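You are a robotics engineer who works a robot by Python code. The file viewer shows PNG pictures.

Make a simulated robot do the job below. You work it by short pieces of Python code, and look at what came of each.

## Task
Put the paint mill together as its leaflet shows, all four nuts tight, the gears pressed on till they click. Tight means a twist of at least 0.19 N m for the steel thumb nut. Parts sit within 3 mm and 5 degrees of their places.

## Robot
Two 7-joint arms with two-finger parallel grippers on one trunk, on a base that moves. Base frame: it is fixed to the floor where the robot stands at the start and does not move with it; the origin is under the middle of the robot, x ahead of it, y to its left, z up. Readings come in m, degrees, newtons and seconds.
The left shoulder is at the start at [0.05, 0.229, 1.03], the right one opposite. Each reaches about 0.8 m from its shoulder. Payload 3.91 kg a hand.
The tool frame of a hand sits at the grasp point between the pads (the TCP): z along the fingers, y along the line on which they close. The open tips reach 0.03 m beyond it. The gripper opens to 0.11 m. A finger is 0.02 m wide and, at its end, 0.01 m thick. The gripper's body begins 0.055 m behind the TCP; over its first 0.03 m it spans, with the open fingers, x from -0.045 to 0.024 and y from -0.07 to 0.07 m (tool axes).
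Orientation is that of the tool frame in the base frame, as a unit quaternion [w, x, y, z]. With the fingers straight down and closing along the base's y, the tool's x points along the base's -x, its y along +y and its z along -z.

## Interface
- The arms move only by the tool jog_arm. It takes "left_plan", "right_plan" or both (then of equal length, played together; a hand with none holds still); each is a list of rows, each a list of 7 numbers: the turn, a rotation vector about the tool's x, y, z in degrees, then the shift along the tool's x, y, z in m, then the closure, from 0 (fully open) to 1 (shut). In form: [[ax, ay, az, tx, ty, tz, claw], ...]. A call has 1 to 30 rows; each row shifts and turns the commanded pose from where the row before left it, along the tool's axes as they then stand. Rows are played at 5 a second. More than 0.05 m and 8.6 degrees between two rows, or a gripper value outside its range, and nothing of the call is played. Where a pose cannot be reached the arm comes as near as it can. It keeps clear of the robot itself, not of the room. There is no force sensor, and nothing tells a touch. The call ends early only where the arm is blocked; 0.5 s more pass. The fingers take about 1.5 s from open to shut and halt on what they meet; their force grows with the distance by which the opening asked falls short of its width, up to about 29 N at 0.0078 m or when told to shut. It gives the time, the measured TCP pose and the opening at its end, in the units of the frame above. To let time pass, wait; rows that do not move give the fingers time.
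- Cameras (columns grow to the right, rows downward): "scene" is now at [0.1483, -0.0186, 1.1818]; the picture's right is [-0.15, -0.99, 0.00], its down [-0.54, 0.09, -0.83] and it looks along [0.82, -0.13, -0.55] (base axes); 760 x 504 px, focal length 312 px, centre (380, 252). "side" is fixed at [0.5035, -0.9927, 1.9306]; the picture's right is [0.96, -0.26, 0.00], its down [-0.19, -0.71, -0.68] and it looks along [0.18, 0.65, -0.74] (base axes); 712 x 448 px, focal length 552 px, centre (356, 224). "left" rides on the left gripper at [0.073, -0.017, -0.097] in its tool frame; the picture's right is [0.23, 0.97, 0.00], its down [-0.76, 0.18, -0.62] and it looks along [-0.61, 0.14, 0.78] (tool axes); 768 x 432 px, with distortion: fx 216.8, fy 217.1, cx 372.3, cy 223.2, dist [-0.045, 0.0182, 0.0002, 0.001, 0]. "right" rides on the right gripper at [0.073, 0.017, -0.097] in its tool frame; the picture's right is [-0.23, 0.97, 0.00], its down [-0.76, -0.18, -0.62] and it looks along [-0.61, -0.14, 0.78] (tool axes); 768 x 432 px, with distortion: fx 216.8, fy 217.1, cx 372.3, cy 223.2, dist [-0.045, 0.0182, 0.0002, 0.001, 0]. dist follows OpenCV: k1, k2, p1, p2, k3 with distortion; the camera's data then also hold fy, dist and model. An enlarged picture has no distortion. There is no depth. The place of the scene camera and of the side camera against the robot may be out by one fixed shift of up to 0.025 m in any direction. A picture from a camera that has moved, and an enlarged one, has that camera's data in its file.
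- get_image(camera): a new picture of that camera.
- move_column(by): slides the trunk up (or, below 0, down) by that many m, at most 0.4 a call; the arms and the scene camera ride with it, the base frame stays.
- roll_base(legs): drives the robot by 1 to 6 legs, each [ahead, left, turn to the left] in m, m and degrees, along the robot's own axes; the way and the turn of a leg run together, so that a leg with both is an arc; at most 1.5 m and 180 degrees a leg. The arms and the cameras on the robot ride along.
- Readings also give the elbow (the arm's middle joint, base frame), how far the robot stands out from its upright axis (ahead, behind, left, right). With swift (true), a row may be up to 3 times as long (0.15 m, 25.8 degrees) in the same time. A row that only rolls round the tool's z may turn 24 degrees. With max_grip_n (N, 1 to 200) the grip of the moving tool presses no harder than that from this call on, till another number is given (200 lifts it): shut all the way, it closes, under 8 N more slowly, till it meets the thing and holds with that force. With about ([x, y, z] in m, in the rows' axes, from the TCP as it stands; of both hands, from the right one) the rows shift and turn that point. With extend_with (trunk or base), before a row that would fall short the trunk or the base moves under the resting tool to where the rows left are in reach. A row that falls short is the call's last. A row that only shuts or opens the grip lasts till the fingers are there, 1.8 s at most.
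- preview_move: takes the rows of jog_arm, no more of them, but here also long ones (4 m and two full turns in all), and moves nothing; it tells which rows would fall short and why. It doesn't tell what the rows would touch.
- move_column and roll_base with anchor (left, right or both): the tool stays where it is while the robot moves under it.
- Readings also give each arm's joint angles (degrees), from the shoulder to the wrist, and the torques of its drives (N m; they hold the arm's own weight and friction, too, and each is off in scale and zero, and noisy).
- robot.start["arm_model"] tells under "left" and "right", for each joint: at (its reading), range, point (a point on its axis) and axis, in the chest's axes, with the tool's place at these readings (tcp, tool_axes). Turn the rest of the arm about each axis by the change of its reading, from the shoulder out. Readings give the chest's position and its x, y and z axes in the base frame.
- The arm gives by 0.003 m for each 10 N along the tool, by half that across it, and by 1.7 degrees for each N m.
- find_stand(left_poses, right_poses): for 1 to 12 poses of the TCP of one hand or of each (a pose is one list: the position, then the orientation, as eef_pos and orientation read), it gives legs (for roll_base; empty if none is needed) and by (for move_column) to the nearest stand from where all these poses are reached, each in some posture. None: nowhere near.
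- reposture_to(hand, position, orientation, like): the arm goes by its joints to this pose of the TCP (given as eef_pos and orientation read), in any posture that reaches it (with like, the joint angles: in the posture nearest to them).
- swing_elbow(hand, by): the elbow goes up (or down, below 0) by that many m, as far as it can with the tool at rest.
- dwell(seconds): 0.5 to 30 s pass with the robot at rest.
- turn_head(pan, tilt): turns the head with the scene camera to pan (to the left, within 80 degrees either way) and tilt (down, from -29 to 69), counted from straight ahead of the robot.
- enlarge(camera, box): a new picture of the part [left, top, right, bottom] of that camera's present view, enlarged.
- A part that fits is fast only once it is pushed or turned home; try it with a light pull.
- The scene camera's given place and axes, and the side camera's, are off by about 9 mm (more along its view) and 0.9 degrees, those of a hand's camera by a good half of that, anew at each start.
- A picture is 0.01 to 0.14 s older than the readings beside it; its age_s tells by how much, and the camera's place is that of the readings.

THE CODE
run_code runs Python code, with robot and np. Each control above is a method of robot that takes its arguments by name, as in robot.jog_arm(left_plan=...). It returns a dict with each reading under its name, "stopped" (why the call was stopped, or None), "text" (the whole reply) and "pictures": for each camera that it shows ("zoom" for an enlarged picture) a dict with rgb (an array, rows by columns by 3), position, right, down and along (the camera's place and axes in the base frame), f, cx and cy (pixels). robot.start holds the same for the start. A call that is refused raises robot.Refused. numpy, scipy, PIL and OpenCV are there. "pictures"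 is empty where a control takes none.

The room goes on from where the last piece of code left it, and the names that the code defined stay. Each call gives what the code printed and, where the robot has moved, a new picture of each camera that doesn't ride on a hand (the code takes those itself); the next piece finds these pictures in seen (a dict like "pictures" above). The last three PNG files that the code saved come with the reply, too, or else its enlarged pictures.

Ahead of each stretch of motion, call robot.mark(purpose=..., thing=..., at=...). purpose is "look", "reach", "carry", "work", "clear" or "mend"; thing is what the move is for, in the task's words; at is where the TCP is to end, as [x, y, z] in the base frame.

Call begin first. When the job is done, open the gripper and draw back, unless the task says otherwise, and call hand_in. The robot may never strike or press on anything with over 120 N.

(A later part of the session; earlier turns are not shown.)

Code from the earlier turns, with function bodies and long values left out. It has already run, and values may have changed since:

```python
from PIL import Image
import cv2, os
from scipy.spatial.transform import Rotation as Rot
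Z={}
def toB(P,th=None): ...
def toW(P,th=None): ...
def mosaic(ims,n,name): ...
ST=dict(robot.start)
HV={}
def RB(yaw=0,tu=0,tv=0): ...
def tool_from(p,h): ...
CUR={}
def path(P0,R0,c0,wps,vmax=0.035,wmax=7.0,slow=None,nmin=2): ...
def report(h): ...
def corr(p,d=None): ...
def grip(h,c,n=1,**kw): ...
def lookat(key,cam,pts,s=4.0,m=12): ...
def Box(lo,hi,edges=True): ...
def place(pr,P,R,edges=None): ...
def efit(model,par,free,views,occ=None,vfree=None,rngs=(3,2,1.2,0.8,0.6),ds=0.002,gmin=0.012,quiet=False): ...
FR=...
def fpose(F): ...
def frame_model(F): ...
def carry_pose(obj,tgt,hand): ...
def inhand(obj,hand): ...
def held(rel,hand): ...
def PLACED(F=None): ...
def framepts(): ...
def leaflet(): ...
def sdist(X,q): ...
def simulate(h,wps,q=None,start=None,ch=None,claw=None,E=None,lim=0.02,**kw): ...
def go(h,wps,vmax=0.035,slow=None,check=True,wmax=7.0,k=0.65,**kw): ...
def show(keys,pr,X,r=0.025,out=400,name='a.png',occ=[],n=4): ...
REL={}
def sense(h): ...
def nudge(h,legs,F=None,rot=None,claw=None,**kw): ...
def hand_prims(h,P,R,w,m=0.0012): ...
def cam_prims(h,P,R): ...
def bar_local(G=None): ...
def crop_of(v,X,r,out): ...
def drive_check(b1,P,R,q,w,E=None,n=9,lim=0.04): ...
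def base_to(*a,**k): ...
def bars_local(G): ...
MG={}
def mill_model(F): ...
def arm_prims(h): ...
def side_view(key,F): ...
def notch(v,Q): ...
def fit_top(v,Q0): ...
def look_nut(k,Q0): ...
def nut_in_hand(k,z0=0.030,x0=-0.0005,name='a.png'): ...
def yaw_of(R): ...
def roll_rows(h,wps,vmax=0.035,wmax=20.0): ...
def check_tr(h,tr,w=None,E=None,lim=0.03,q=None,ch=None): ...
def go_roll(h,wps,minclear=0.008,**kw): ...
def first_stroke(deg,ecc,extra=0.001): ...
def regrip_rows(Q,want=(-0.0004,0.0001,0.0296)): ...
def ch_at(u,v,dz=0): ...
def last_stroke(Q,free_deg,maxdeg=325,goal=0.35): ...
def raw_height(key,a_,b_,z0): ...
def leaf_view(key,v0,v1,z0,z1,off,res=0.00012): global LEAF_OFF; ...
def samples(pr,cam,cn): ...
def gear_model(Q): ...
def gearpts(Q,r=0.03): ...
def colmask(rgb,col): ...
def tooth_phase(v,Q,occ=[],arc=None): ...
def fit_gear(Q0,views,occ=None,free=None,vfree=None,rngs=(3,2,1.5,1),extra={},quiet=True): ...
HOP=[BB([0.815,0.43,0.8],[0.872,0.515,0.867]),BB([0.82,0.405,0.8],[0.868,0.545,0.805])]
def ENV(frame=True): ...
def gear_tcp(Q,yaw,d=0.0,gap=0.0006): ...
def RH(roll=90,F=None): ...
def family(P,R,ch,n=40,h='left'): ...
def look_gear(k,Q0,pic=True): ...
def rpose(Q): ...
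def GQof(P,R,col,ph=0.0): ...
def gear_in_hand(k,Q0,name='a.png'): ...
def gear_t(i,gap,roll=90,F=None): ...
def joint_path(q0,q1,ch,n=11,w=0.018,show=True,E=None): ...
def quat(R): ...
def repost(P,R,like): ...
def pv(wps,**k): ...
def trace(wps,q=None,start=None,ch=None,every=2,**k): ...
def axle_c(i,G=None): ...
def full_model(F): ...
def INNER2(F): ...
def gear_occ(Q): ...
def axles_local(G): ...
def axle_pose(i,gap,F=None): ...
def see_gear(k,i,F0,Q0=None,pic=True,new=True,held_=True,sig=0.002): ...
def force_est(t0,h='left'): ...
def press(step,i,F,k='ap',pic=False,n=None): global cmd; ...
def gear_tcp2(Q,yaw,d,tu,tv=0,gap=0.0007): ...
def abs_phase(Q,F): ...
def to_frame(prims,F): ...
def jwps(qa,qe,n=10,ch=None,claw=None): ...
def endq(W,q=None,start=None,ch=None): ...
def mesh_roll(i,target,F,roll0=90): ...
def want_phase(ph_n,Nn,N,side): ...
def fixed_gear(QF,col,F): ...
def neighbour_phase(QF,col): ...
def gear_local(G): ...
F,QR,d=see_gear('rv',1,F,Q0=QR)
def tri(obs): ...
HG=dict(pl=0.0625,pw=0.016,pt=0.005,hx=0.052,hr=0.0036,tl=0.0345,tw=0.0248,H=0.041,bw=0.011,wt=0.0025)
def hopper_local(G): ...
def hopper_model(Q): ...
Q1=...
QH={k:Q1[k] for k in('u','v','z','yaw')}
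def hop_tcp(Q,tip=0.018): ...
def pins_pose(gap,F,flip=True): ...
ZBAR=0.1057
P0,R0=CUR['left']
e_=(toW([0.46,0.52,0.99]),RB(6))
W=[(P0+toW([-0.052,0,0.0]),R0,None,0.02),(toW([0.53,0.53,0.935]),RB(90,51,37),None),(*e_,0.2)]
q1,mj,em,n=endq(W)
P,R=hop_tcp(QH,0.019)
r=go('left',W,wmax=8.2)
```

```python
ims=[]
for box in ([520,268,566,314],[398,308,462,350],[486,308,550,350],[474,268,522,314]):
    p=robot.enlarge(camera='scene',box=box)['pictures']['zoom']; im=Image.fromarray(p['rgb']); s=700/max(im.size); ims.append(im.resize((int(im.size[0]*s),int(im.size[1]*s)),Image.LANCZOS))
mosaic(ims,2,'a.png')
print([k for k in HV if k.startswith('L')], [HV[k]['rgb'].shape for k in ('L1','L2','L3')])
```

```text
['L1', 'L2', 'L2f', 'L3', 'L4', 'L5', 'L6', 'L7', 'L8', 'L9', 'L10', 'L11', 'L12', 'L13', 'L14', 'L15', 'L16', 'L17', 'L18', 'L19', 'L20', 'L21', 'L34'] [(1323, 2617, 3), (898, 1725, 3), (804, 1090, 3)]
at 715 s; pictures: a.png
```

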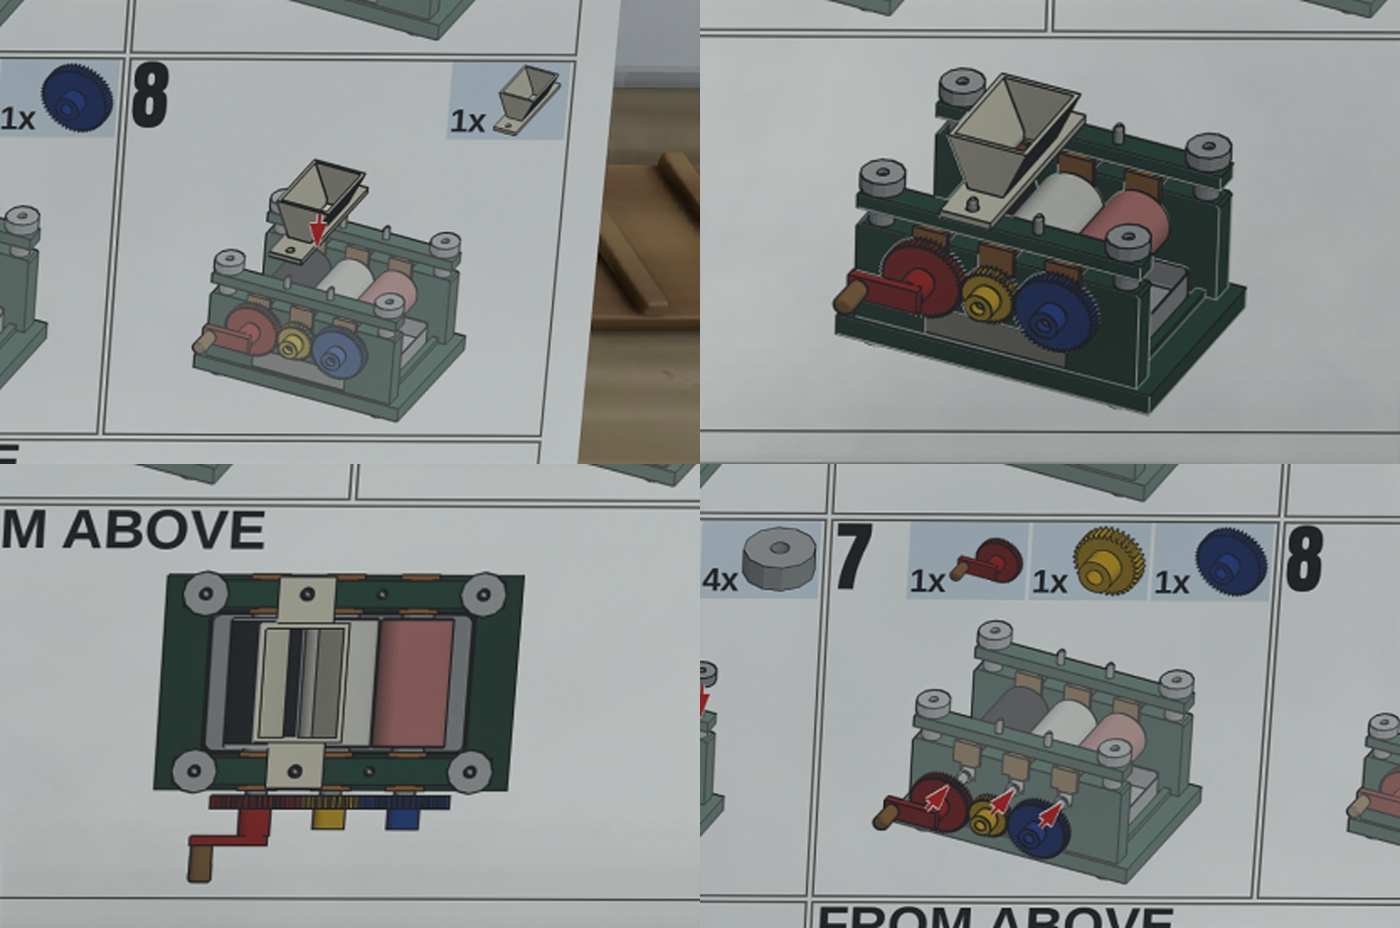

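```python
robot.mark(purpose='reach',thing='hopper',at=[float(x) for x in P])
base_to(0.33,0.385); sense('left'); report('left')
W=[(toW([0.825,0.475,0.97]),R,None),(P+toW([-0.002,0,0.045]),R,None)]
simulate('left',W+[(P,R,None)],lim=0.03)
go('left',W)
def hoppts(Q): 
    Pq,Rq=rpose(Q); return [Pq+Rq@np.array([a,b,c]) for a in(-0.066,0.066) for b in(-0.028,0.028) for c in(0,0.042)]
def look_hop(k,Q0,tilt=False,w=None):
    hp=CUR['left']; lookat('Hh'+k,'left',hoppts(Q0),5,m=4); v=corr(HV['Hh'+k]); oc=hand_prims('left',*tool_from(v['raw'],'left'),w or ST['left_gripper_width'],0.0008)+frame_model(FR)+PLACED()
    fr=dict(u=.004,v=.004,z=.002); fr.update(dict(ex=.03,ey=.03,ez=.03) if tilt else dict(yaw=.03))
    if tilt: Q0=GQof(*rpose(Q0),'hop')
    Q,V=efit(hopper_model,Q0,fr,[v],[oc],rngs=(3,2,1.5,1,0.7,0.5),ds=0.001); r=inhand(rpose(Q),hp)
    print('in hand',(r[0]*1000).round(2),'long axis',np.degrees(r[1][[0,2],0]).round(2),'up axis',np.degrees(r[1][:2,2]).round(2))
    show(V,hopper_model(Q),rpose(Q)[0]+rpose(Q)[1][:,2]*0.02,r=0.075,out=800,name='t.png',occ=oc)
    mosaic([Image.fromarray(robot.get_image(camera='left')['pictures']['left']['rgb']).resize((1422,800),Image.LANCZOS).crop((200,0,1200,800)),Image.open('t.png').copy()],2,'a.png'); os.remove('t.png'); return Q,r
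QH,_=look_hop('1',QH)
```

```text
base [0.3369 0.385 ] -15.3 t 717.1
left B [0.7263 0.5099 0.9895] yaw 6.05 tu -0.20 tv -0.20 w 0.0879 q [87.9, 36.7, -107.3, 112.3, -98.7, 73.8, -97.1] elb [0.639 0.784 1.271] t 717.1
   tq [11.25, -0.28, 5.29, 1.25, 0.2, 0.09, 0.0]
sim rows 8 q [  72.   14. -108.   64.  -97.   62. -120.] elb [0.671 0.672 1.181] ikerr 0.0 limit margin 37 {'body-wall': 13, 'wrist-wall': 15, 'cam-frame': 18, 'fing-table': 20, 'fore-wall': 28}
left B [0.8384 0.4705 0.895 ] yaw 6.09 tu -0.19 tv -0.15 w 0.0879 q [76.2, 17.6, -106.3, 71.8, -96.8, 66.9, -116.7] elb [0.675 0.69  1.206] t 719.5
   tq [14.24, -0.74, 4.6, 1.12, -0.04, -0.02, 0.02]
   rows 7 err mm [-1.54  0.64  1.33] deg [0.22 0.09 0.12]
u 841.08±0.07  v 470.55±0.05  z 800.62±0.15  yaw 1676.69±1.07 | n [1120] med mm 0.072
in hand [-2.91 -0.54 94.41] long axis [-0.02  0.2 ] up axis [0.13 0.2 ]
at 720 s; pictures: scene, side, a.png
```

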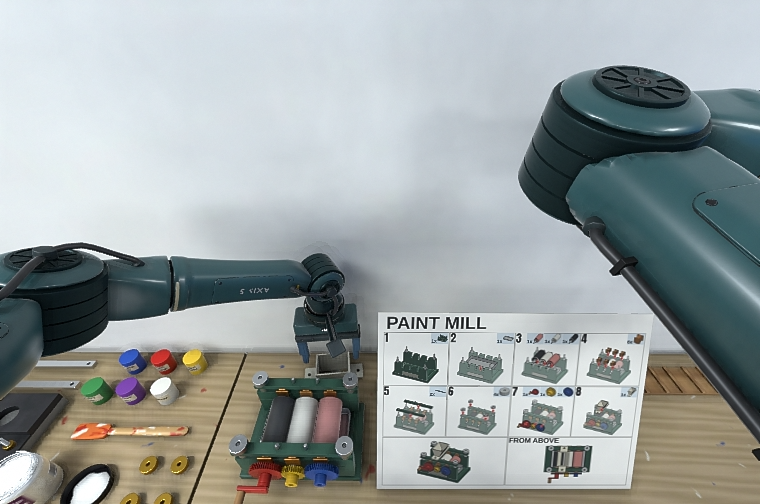

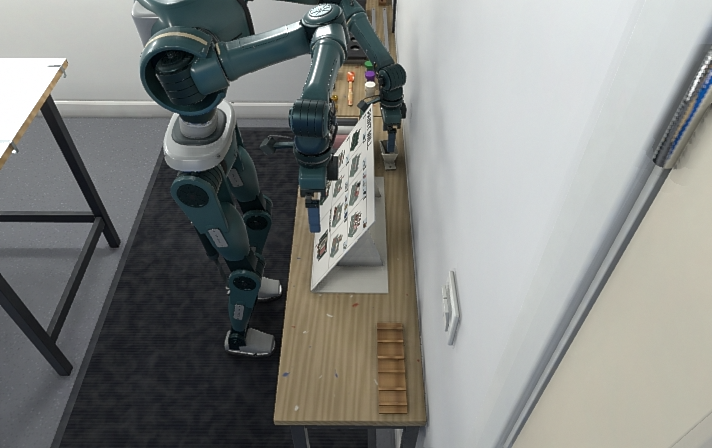

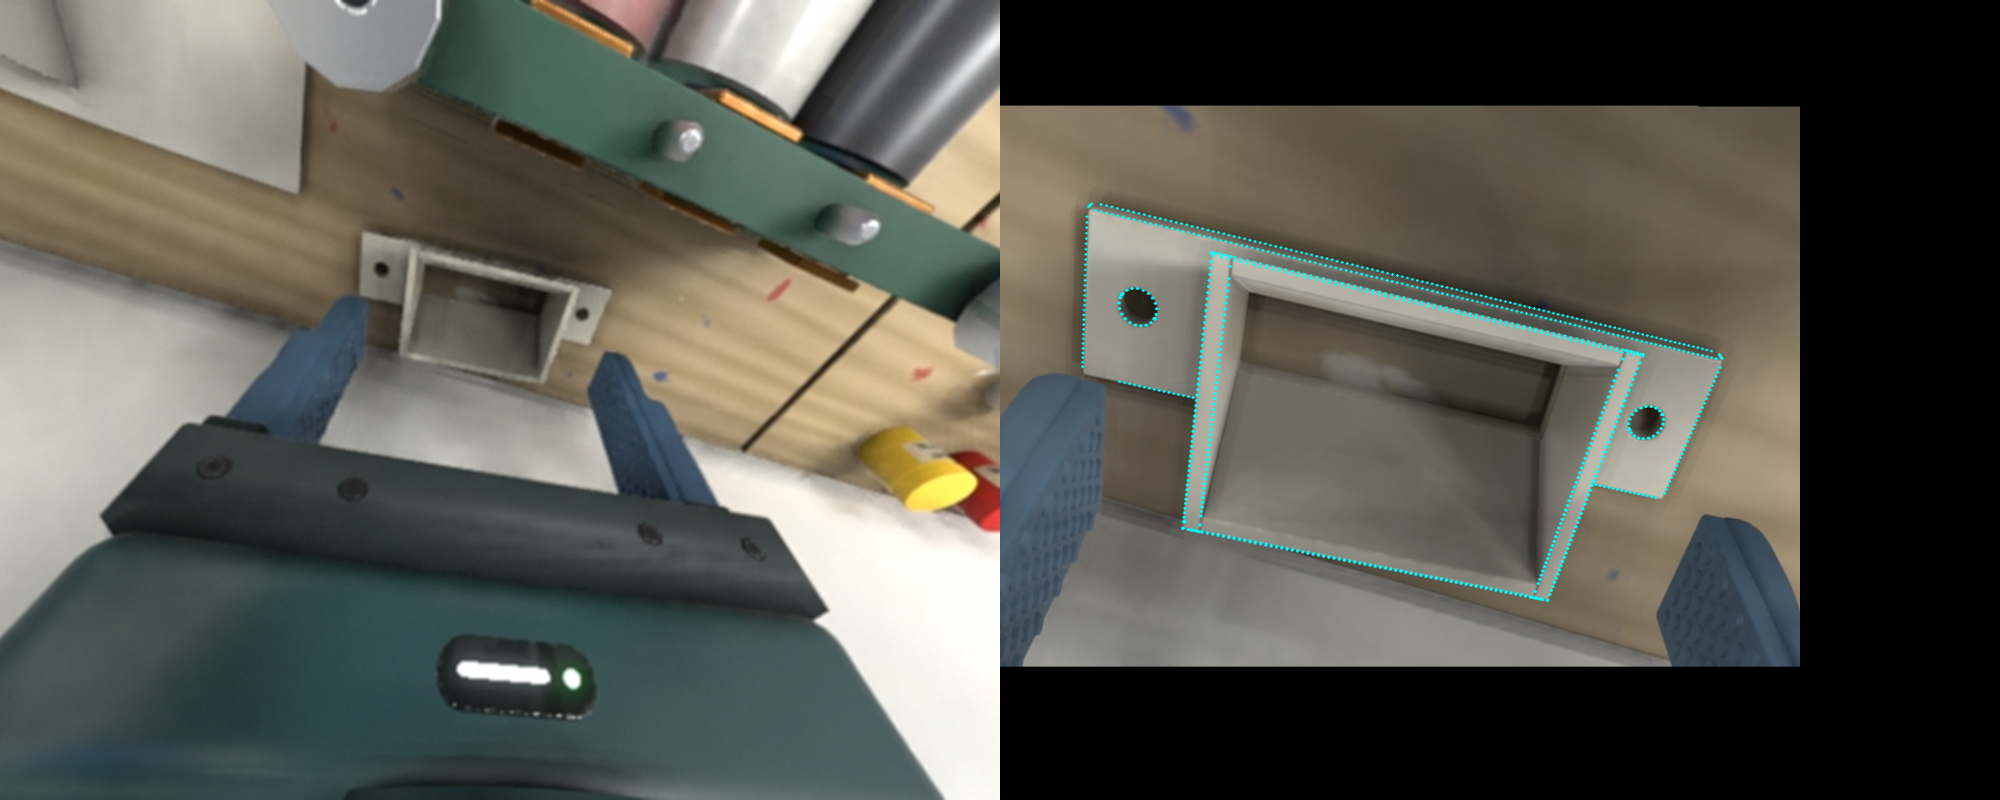

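```python
P,R=hop_tcp(QH,0.018); P=P+toW([-0.0005,0,0])
simulate('left',[(P,R,None)],lim=0.03)
r=go('left',[(P,R,0.25)],vmax=0.014)
QH,rr=look_hop('2',QH)
if abs(rr[0][0])<0.003 and abs(rr[0][1])<0.003:
    grip('left',1.0,max_grip_n=18)
    QHh,rel=look_hop('3',QH,tilt=True,w=0.070)
```

```text
sim rows 3 q [  71.   14. -107.   64.  -98.   63. -120.] elb [0.669 0.674 1.179] ikerr 0.0 limit margin 37 {'body-wall': 14, 'wrist-wall': 16, 'cam-frame': 18, 'fing-table': 20, 'fore-wall': 29}
left B [0.8406 0.4705 0.8483] yaw 5.95 tu 0.27 tv 0.23 w 0.0826 q [71.1, 14.9, -107.3, 64.8, -98.4, 62.3, -119.5] elb [0.67  0.675 1.176] t 721.4
   tq [13.5, -1.34, 4.17, 0.15, 0.21, 0.12, -0.02]
   rows 5 err mm [ 0.05 -0.1  -0.27] deg [-0.32 -0.15 -0.12]
u 841.71±0.07  v 470.40±0.05  z 799.88±0.13  yaw 1674.89±1.22 | n [1107] med mm 0.066
in hand [-0.9   0.08 48.48] long axis [ 0.02 -0.29] up axis [-0.2  -0.29]
left B [0.8408 0.4703 0.8483] yaw 5.94 tu 0.27 tv 0.23 w 0.0696 q [71.1, 14.9, -107.3, 64.8, -98.4, 62.3, -119.5] elb [0.67  0.675 1.176] t 722.2
   tq [13.84, -0.77, 4.44, 1.26, 0.03, -0.03, 0.05]
u 842.12±0.08  v 470.40±0.07  z 799.83±0.13  ex -1.06±2.35  ey -2.10±2.33  ez 0.97±1.46 | n [1065] med mm 0.063
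in hand [-1.14  0.2  48.5 ] long axis [ 0.08 -0.42] up axis [-0.14 -0.42]
at 722 s; pictures: scene, side, a.png
```

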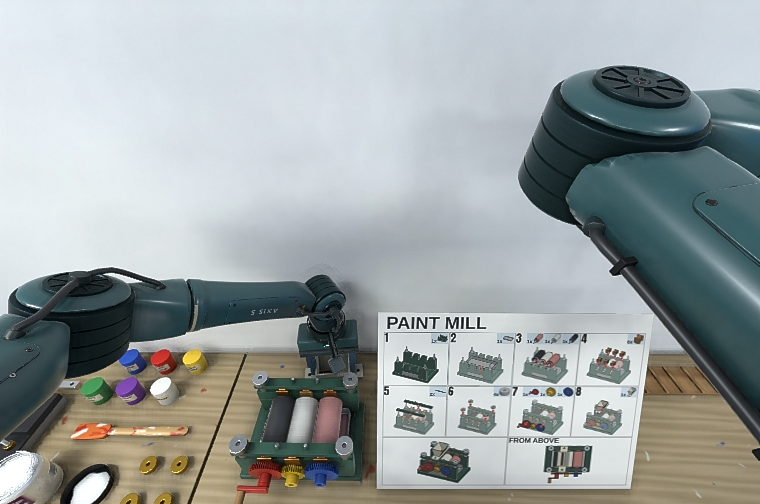

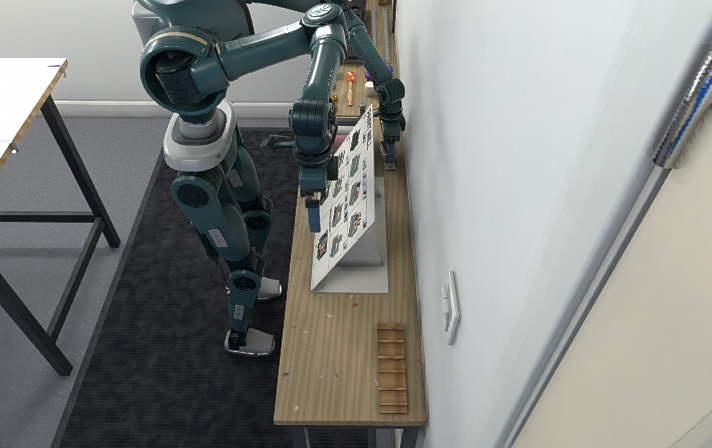

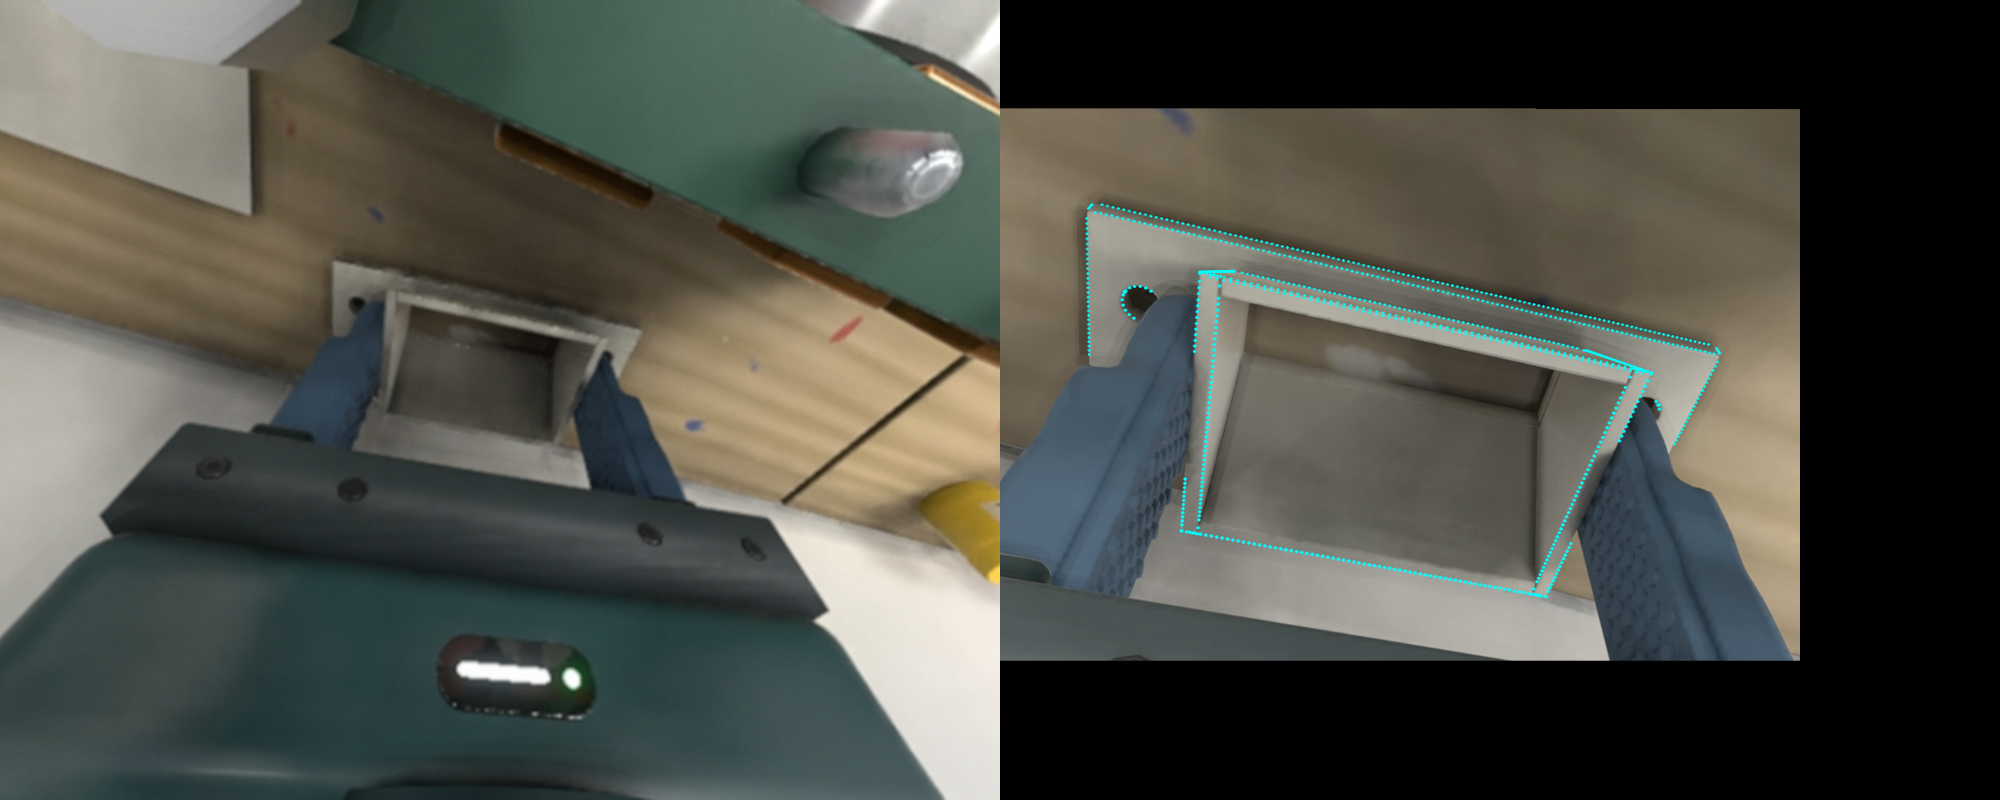

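```python
REL['left']=rel
def hop_t(gap,F):
    Pt,Rt=pins_pose(gap,F); Rh=Rt@REL['left'][1].T; return Pt-Rh@REL['left'][0],Rh
P1,R1=CUR['left']; Pt,Rt=hop_t(0.017,F); print(toB(Pt),yaw_of(Rt))
W=[(P1+toW([-0.003,0,0.03]),R1,None,0.02),(toW([0.825,0.476,0.99]),R1,None),(toW([0.76,0.51,1.003]),RB(50),None),(Pt+[0,0,0.022],Rt,None),(Pt,Rt,None,0.012)]
simulate('left',W,lim=0.04,wmax=8.2)
rows,tr=path(P1,R1,1.0,W,wmax=8.2); E=ENV(); g=np.array([[a,b,c] for a in np.linspace(-0.062,0.062,13) for b in(-0.016,0,0.016) for c in(0,)]+[[a,b,0.04] for a in(-0.035,0.035) for b in(-0.025,0.025)])
out=[]
for Pp,Rr,c in tr:
    Po,Ro=held(rel,(Pp,Rr)); X=g@Ro.T+Po; out.append((round(min(sdist(X,q).min() for q in E['frame'])*1000),round(min(sdist(X,q).min() for q in E['wall'])*1000),round(min(sdist(X,q).min() for q in E['leaflet'])*1000)))
print(out)
```

```text
[0.7092 0.5248 0.9718] 89.53518523161526
sim rows 18 q [  83.   41. -106.  116. -105.   74.  -12.] elb [0.629 0.802 1.247] ikerr 0.0 limit margin 27 {'body-wall': 15, 'wrist-wall': 18, 'fing-frame': 26, 'cam-frame': 27, 'fing-table': 29, 'fore-wall': 31}
[(44, 31, 28), (39, 33, 38), (37, 36, 69), (41, 40, 96), (48, 45, 83), (42, 49, 81), (36, 55, 80), (35, 61, 81), (35, 69, 84), (38, 77, 89), (38, 85, 94), (38, 95, 99), (36, 107, 105), (34, 119, 112), (31, 127, 118), (27, 129, 121), (14, 129, 122), (7, 129, 122)]
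at 722 s; pictures: none, as the robot has not moved
```

```python
robot.mark(purpose='carry',thing='hopper',at=[float(x) for x in hop_t(0,F)[0]])
r=go('left',W,wmax=8.2)
def hop_occ(Q): return place([Box([-0.063,-0.017,-0.0005],[0.063,0.017,0.005]),Box([-0.036,-0.018,0],[0.036,0.018,0.02]),Box([-0.036,-0.026,0.02],[0.036,0.026,0.0405])],*rpose(Q),False)
def see_hop(k,F0,Q0=None,pic=True,new=True,w=None):
    h='left'; hp=CUR[h]; w=w or max(ST['left_gripper_width'],0.07); Q0=Q0 or GQof(*held(REL[h],hp),'hop'); pts=framepts()+hoppts(Q0)
    if new: lookat('H'+k,h,pts,4.5); lookat('S'+k,'scene',pts,6,m=4); lookat('D'+k,'side',pts,6,m=2)
    v=corr(HV['H'+k]); ho=hop_occ(Q0); o2=hand_prims(h,*hp,w,0.002)+cam_prims(h,*hp)+arm_prims(h); L=leaflet(); hv=hand_prims(h,*tool_from(v['raw'],h),w,0.001)
    F,_=efit(mill_model,F0,dict(u=.003,v=.003,z=.002,yaw=.006),[v],[hv+ho+INNER2(F0)],rngs=(3,2,1.5,1,0.7,0.5),ds=0.0015,quiet=False); I=INNER2(F)
    s=efit(mill_model,F,{},[corr(HV['S'+k])],[o2+ho+I],{0:(0.002,0.004)},rngs=(5,4,3,2.5,2,1.5,1,0.7),ds=0.0015,quiet=True)[1][0]
    s0=side_view('D'+k,F); sd_=efit(mill_model,F,{},[s0],[o2+ho+L+I],{0:(0.0002,0.002)},rngs=(2,1.5,1,0.7,0.5),ds=0.0012,quiet=True)[1][0]
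    fo=frame_model(F)+place(bars_local(MG),*fpose(F),False)+I; hh=hand_prims(h,*hp,w,0.001)+cam_prims(h,*hp)+arm_prims(h)
    VV=[v,s,sd_]; oc=[hv+fo,hh+fo,hh+fo+L]
    Q,_=efit(hopper_model,Q0,dict(u=.002,v=.002,z=.002,ex=.01,ey=.01,ez=.01),VV,oc,rngs=(2,1.5,1,0.7,0.5,0.4),ds=0.001,quiet=False)
    Pq,Rq=rpose(Q); Pp,Rp=pins_pose(0,F); Rf=fpose(F)[1]; d=Rf.T@(Pq-Pp); e=np.degrees(Rf.T@Rot.from_matrix(Rq@Rp.T).as_rotvec()); r=inhand((Pq,Rq),hp)
    print('hopper from seat',(d*1000).round(2),'turn',e.round(2),'holes front/back',[(Rf.T@(Pq+Rq@[g*0.052,0,0]-Pp-Rp@[g*0.052,0,0])*1000).round(2) for g in(1,-1)],'in hand',(r[0]*1000).round(2))
    if pic:
        ims=[]; Cc=Pq+0.006*Rq[:,2]; M=hopper_model(Q)+place(bars_local(MG),*fpose(F))
        for vv,o_ in zip(VV,[hv,hh,hh+L]):
            show([vv],M,Cc,r=0.072,out=640,name='t.png',occ=o_+I); ims.append(Image.open('t.png').copy())
        ims+=[Image.fromarray(crop_of(vv,Cc,0.072,640)['rgb']) for vv in VV]; os.remove('t.png'); mosaic(ims,3,'a.png')
    Z['VV']=VV; Z['oc']=oc; return F,Q,d,e
F,QHh,d,e=see_hop('h1',F)
```

```text
left B [0.7102 0.5241 0.9704] yaw 89.26 tu -0.02 tv 0.20 w 0.0696 q [83.3, 40.3, -106.3, 115.4, -104.2, 73.8, -13.0] elb [0.632 0.801 1.25 ] t 726.2
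   tq [10.79, -0.93, 4.92, 1.72, 0.1, -0.01, -0.01]
   rows 18 err mm [ 0.99 -0.67 -1.33] deg [-0.05  0.24 -0.28]
u 708.38±0.06  v 504.03±0.06  z 798.36±0.16  yaw -11.02±1.08 | n [713] med mm 0.105
u 710.45±0.07  v 526.09±0.05  z 920.33±0.07  ex -1.63±1.43  ey 2.77±1.84  ez -1.01±1.18 | n [800, 750, 964] med mm 0.174
hopper from seat [ 1.87  0.55 16.28] turn [-0.02  0.06  0.06] holes front/back [array([ 1.87,  0.5 , 16.33]), array([ 1.87,  0.61, 16.22])] in hand [-1.92 -0.02 50.1 ]
at 726 s; pictures: scene, side, a.png
```

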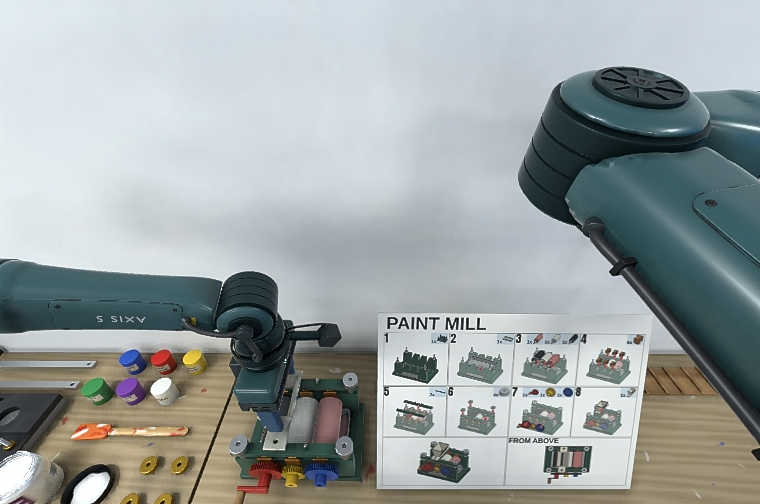

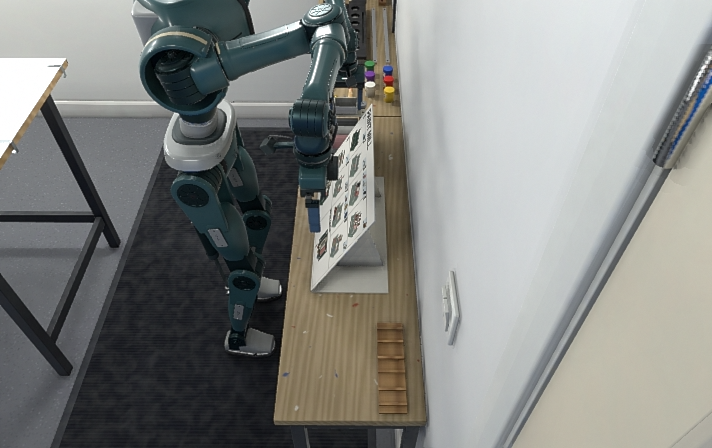

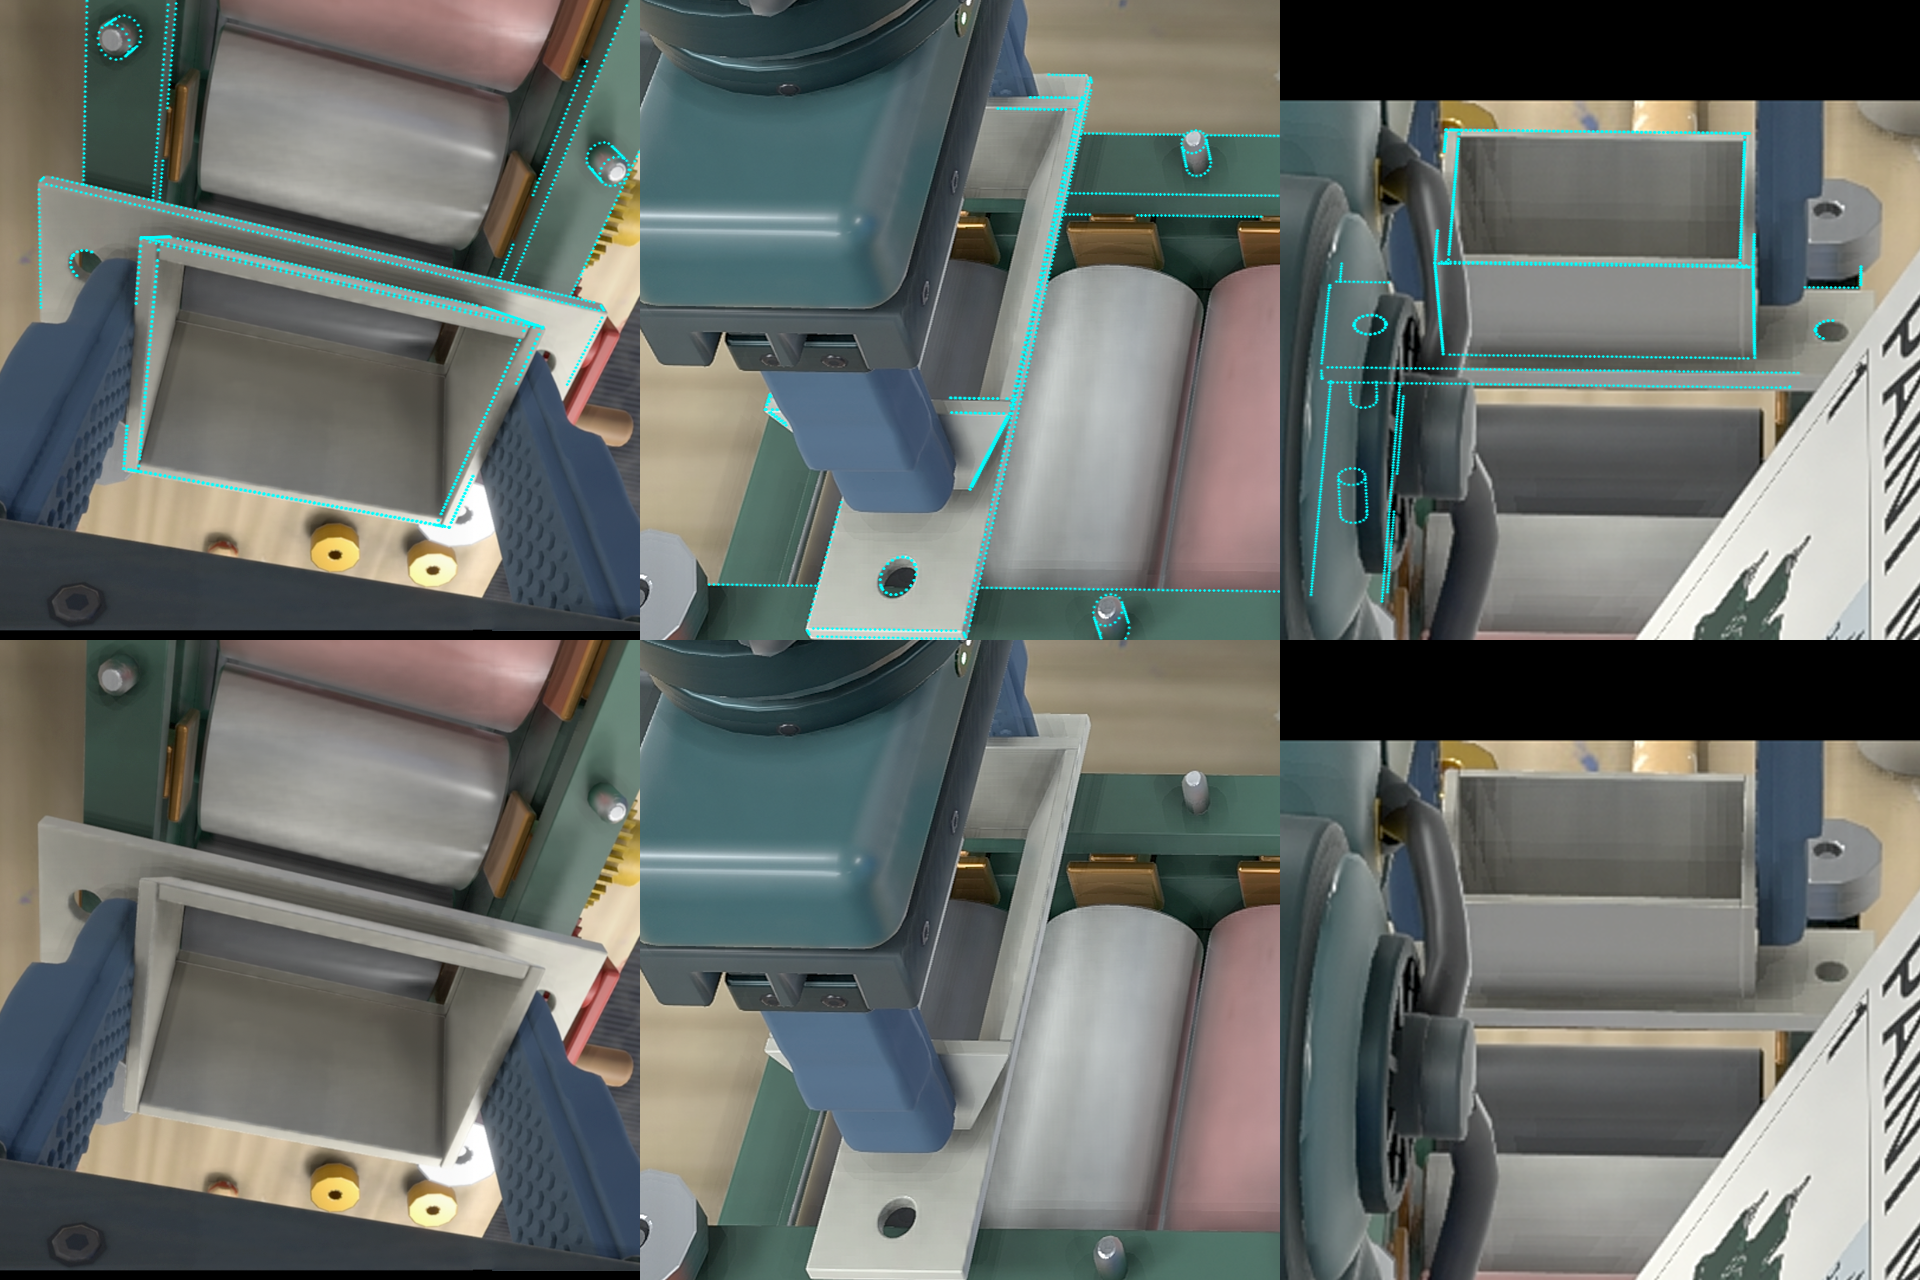

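```python
def see_hop(k,F0,Q0=None,pic=True,new=True,w=None):
    h='left'; hp=CUR[h]; w=w or max(ST['left_gripper_width'],0.07); Q0=Q0 or GQof(*held(REL[h],hp),'hop'); pts=framepts()+hoppts(Q0)
    if new: lookat('H'+k,h,pts,4.5); lookat('S'+k,'scene',pts,6,m=4)
    v=corr(HV['H'+k]); ho=hop_occ(Q0); o2=hand_prims(h,*hp,w,0.002)+cam_prims(h,*hp)+arm_prims(h); hv=hand_prims(h,*tool_from(v['raw'],h),w,0.001)
    F,_=efit(mill_model,F0,dict(u=.003,v=.003,z=.002,yaw=.006),[v],[hv+ho+INNER2(F0)],rngs=(3,2,1.5,1,0.7,0.5),ds=0.0015,quiet=False); I=INNER2(F)
    s=efit(mill_model,F,{},[corr(HV['S'+k])],[o2+ho+I],{0:(0.002,0.004)},rngs=(5,4,3,2.5,2,1.5,1,0.7),ds=0.0015,quiet=True)[1][0]
    fo=frame_model(F)+place(bars_local(MG),*fpose(F),False)+I; hh=hand_prims(h,*hp,w,0.001)+cam_prims(h,*hp)+arm_prims(h)
    VV=[v,s]; oc=[hv+fo,hh+fo]; Pp,Rp=pins_pose(0,F); Rf=fpose(F)[1]
    for n,sel in(('hand',[0]),('both',[0,1])):
        Q,_=efit(hopper_model,Q0,dict(u=.002,v=.002,z=.002,ex=.01,ey=.01,ez=.01),[VV[i] for i in sel],[oc[i] for i in sel],rngs=(2,1.5,1,0.7,0.5,0.4),ds=0.001,quiet=True)
        Pq,Rq=rpose(Q); d=Rf.T@(Pq-Pp); e=np.degrees(Rf.T@Rot.from_matrix(Rq@Rp.T).as_rotvec()); r=inhand((Pq,Rq),hp)
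        print(n,'from seat',(d*1000).round(2),'turn',e.round(2),'holes front/back',[(Rf.T@(Pq+Rq@[g*0.052,0,0]-Pp-Rp@[g*0.052,0,0])*1000).round(2) for g in(1,-1)],'in hand',(r[0]*1000).round(2))
    if pic:
        ims=[]; Cc=Pq+0.002*Rq[:,2]; M=hopper_model(Q)+place(bars_local(MG),*fpose(F))
        for vv,o_ in zip(VV,[hv,hh]):
            show([vv],M,Cc,r=0.078,out=800,name='t.png',occ=o_+I); ims.append(Image.open('t.png').copy())
        ims+=[Image.fromarray(crop_of(vv,Cc,0.078,800)['rgb']) for vv in VV]; os.remove('t.png'); mosaic(ims,2,'a.png')
    Z['VV']=VV; Z['oc']=oc; return F,Q,d,e
F,QHh,d,e=see_hop('h1',F,new=False)
```

```text
u 708.40±0.06  v 504.01±0.06  z 798.31±0.16  yaw -11.75±1.04 | n [763] med mm 0.107
hand from seat [ 1.69 -0.31 18.12] turn [-0.13  0.21  0.18] holes front/back [array([ 1.69, -0.47, 18.3 ]), array([ 1.69, -0.15, 17.93])] in hand [-1.04  0.12 48.3 ]
both from seat [ 1.44  0.27 17.53] turn [ 0.39 -0.11  0.06] holes front/back [array([ 1.44,  0.21, 17.43]), array([ 1.44,  0.33, 17.63])] in hand [-1.62  0.37 48.89]
at 726 s; pictures: a.png
```

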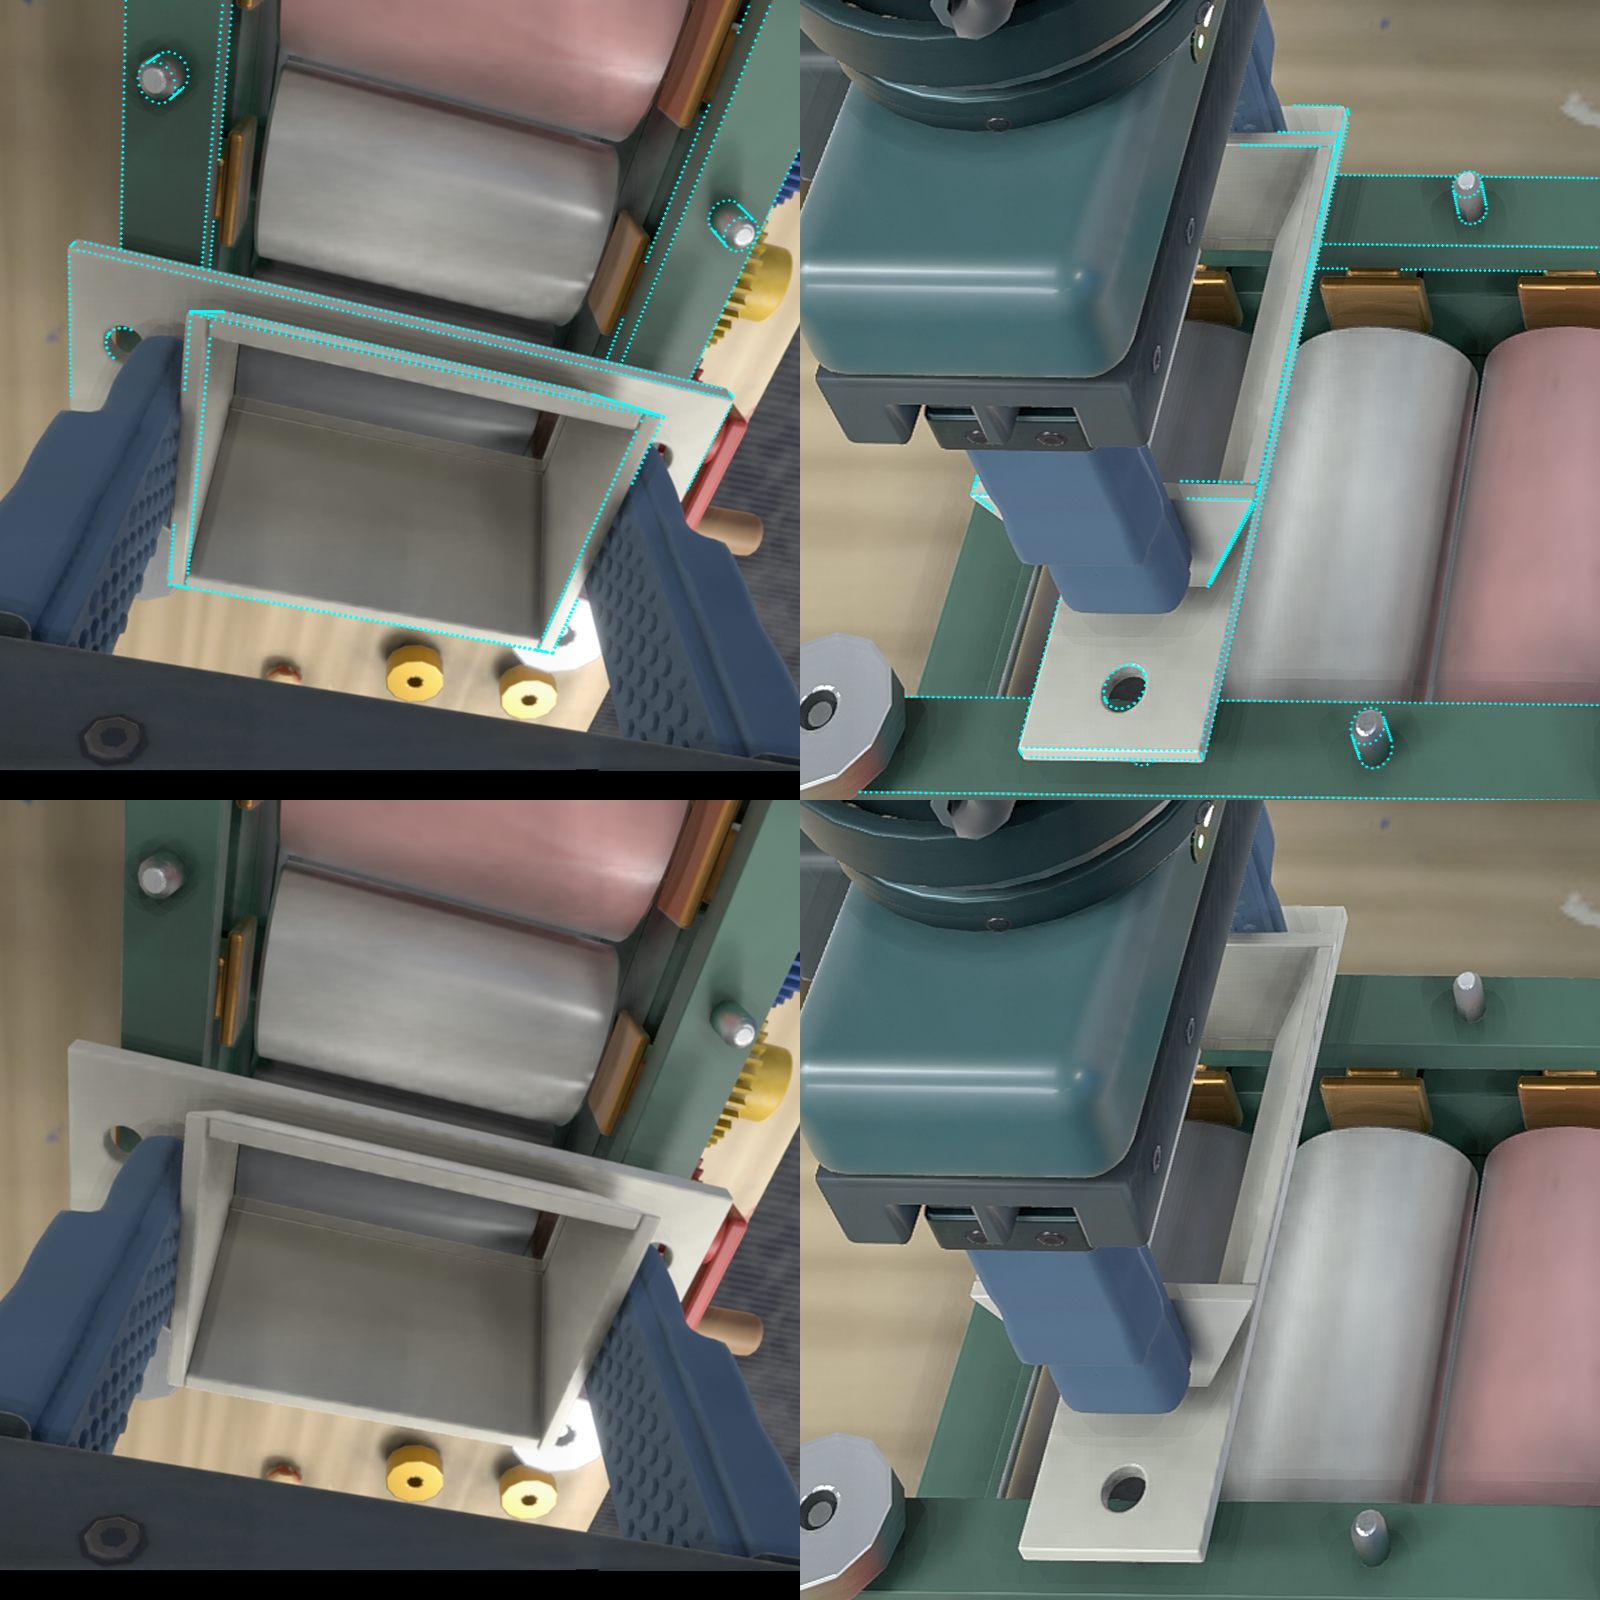

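```python
TQ0=np.array(ST['left_joint torques'])
nudge('left',[((-0.0016,-0.0001,-0.002),2),((0,0,-0.0065),3)],F=F); print(force_est(TQ0))
F,QHh,d,e=see_hop('h2',F)
```

```text
left B [0.7073 0.5242 0.9638] yaw 89.64 tu -0.01 tv 0.56 w 0.0696 q [82.3, 40.2, -106.8, 115.6, -105.8, 73.1, -11.9] elb [0.628 0.8   1.246] t 727.6
   tq [9.95, -0.05, 4.6, 2.21, 0.54, 0.17, 0.07]
   asked [-1.6 -0.1 -8.5] joints say [-3.2  -0.65 -7.82]
[-2.0597  0.476   0.3704]
u 707.95±0.06  v 504.22±0.06  z 799.30±0.15  yaw -11.99±1.10 | n [736] med mm 0.123
hand from seat [-0.53 -0.52 10.49] turn [-0.16 -0.15  0.56] holes front/back [array([-0.53, -1.03, 10.35]), array([-0.53, -0.01, 10.63])] in hand [-1.03  0.12 48.29]
both from seat [-0.73 -0.12 10.14] turn [ 0.48 -0.48  0.3 ] holes front/back [array([-0.73, -0.39,  9.7 ]), array([-0.73,  0.15, 10.58])] in hand [-1.43  0.32 48.64]
at 728 s; pictures: scene, side, a.png
```

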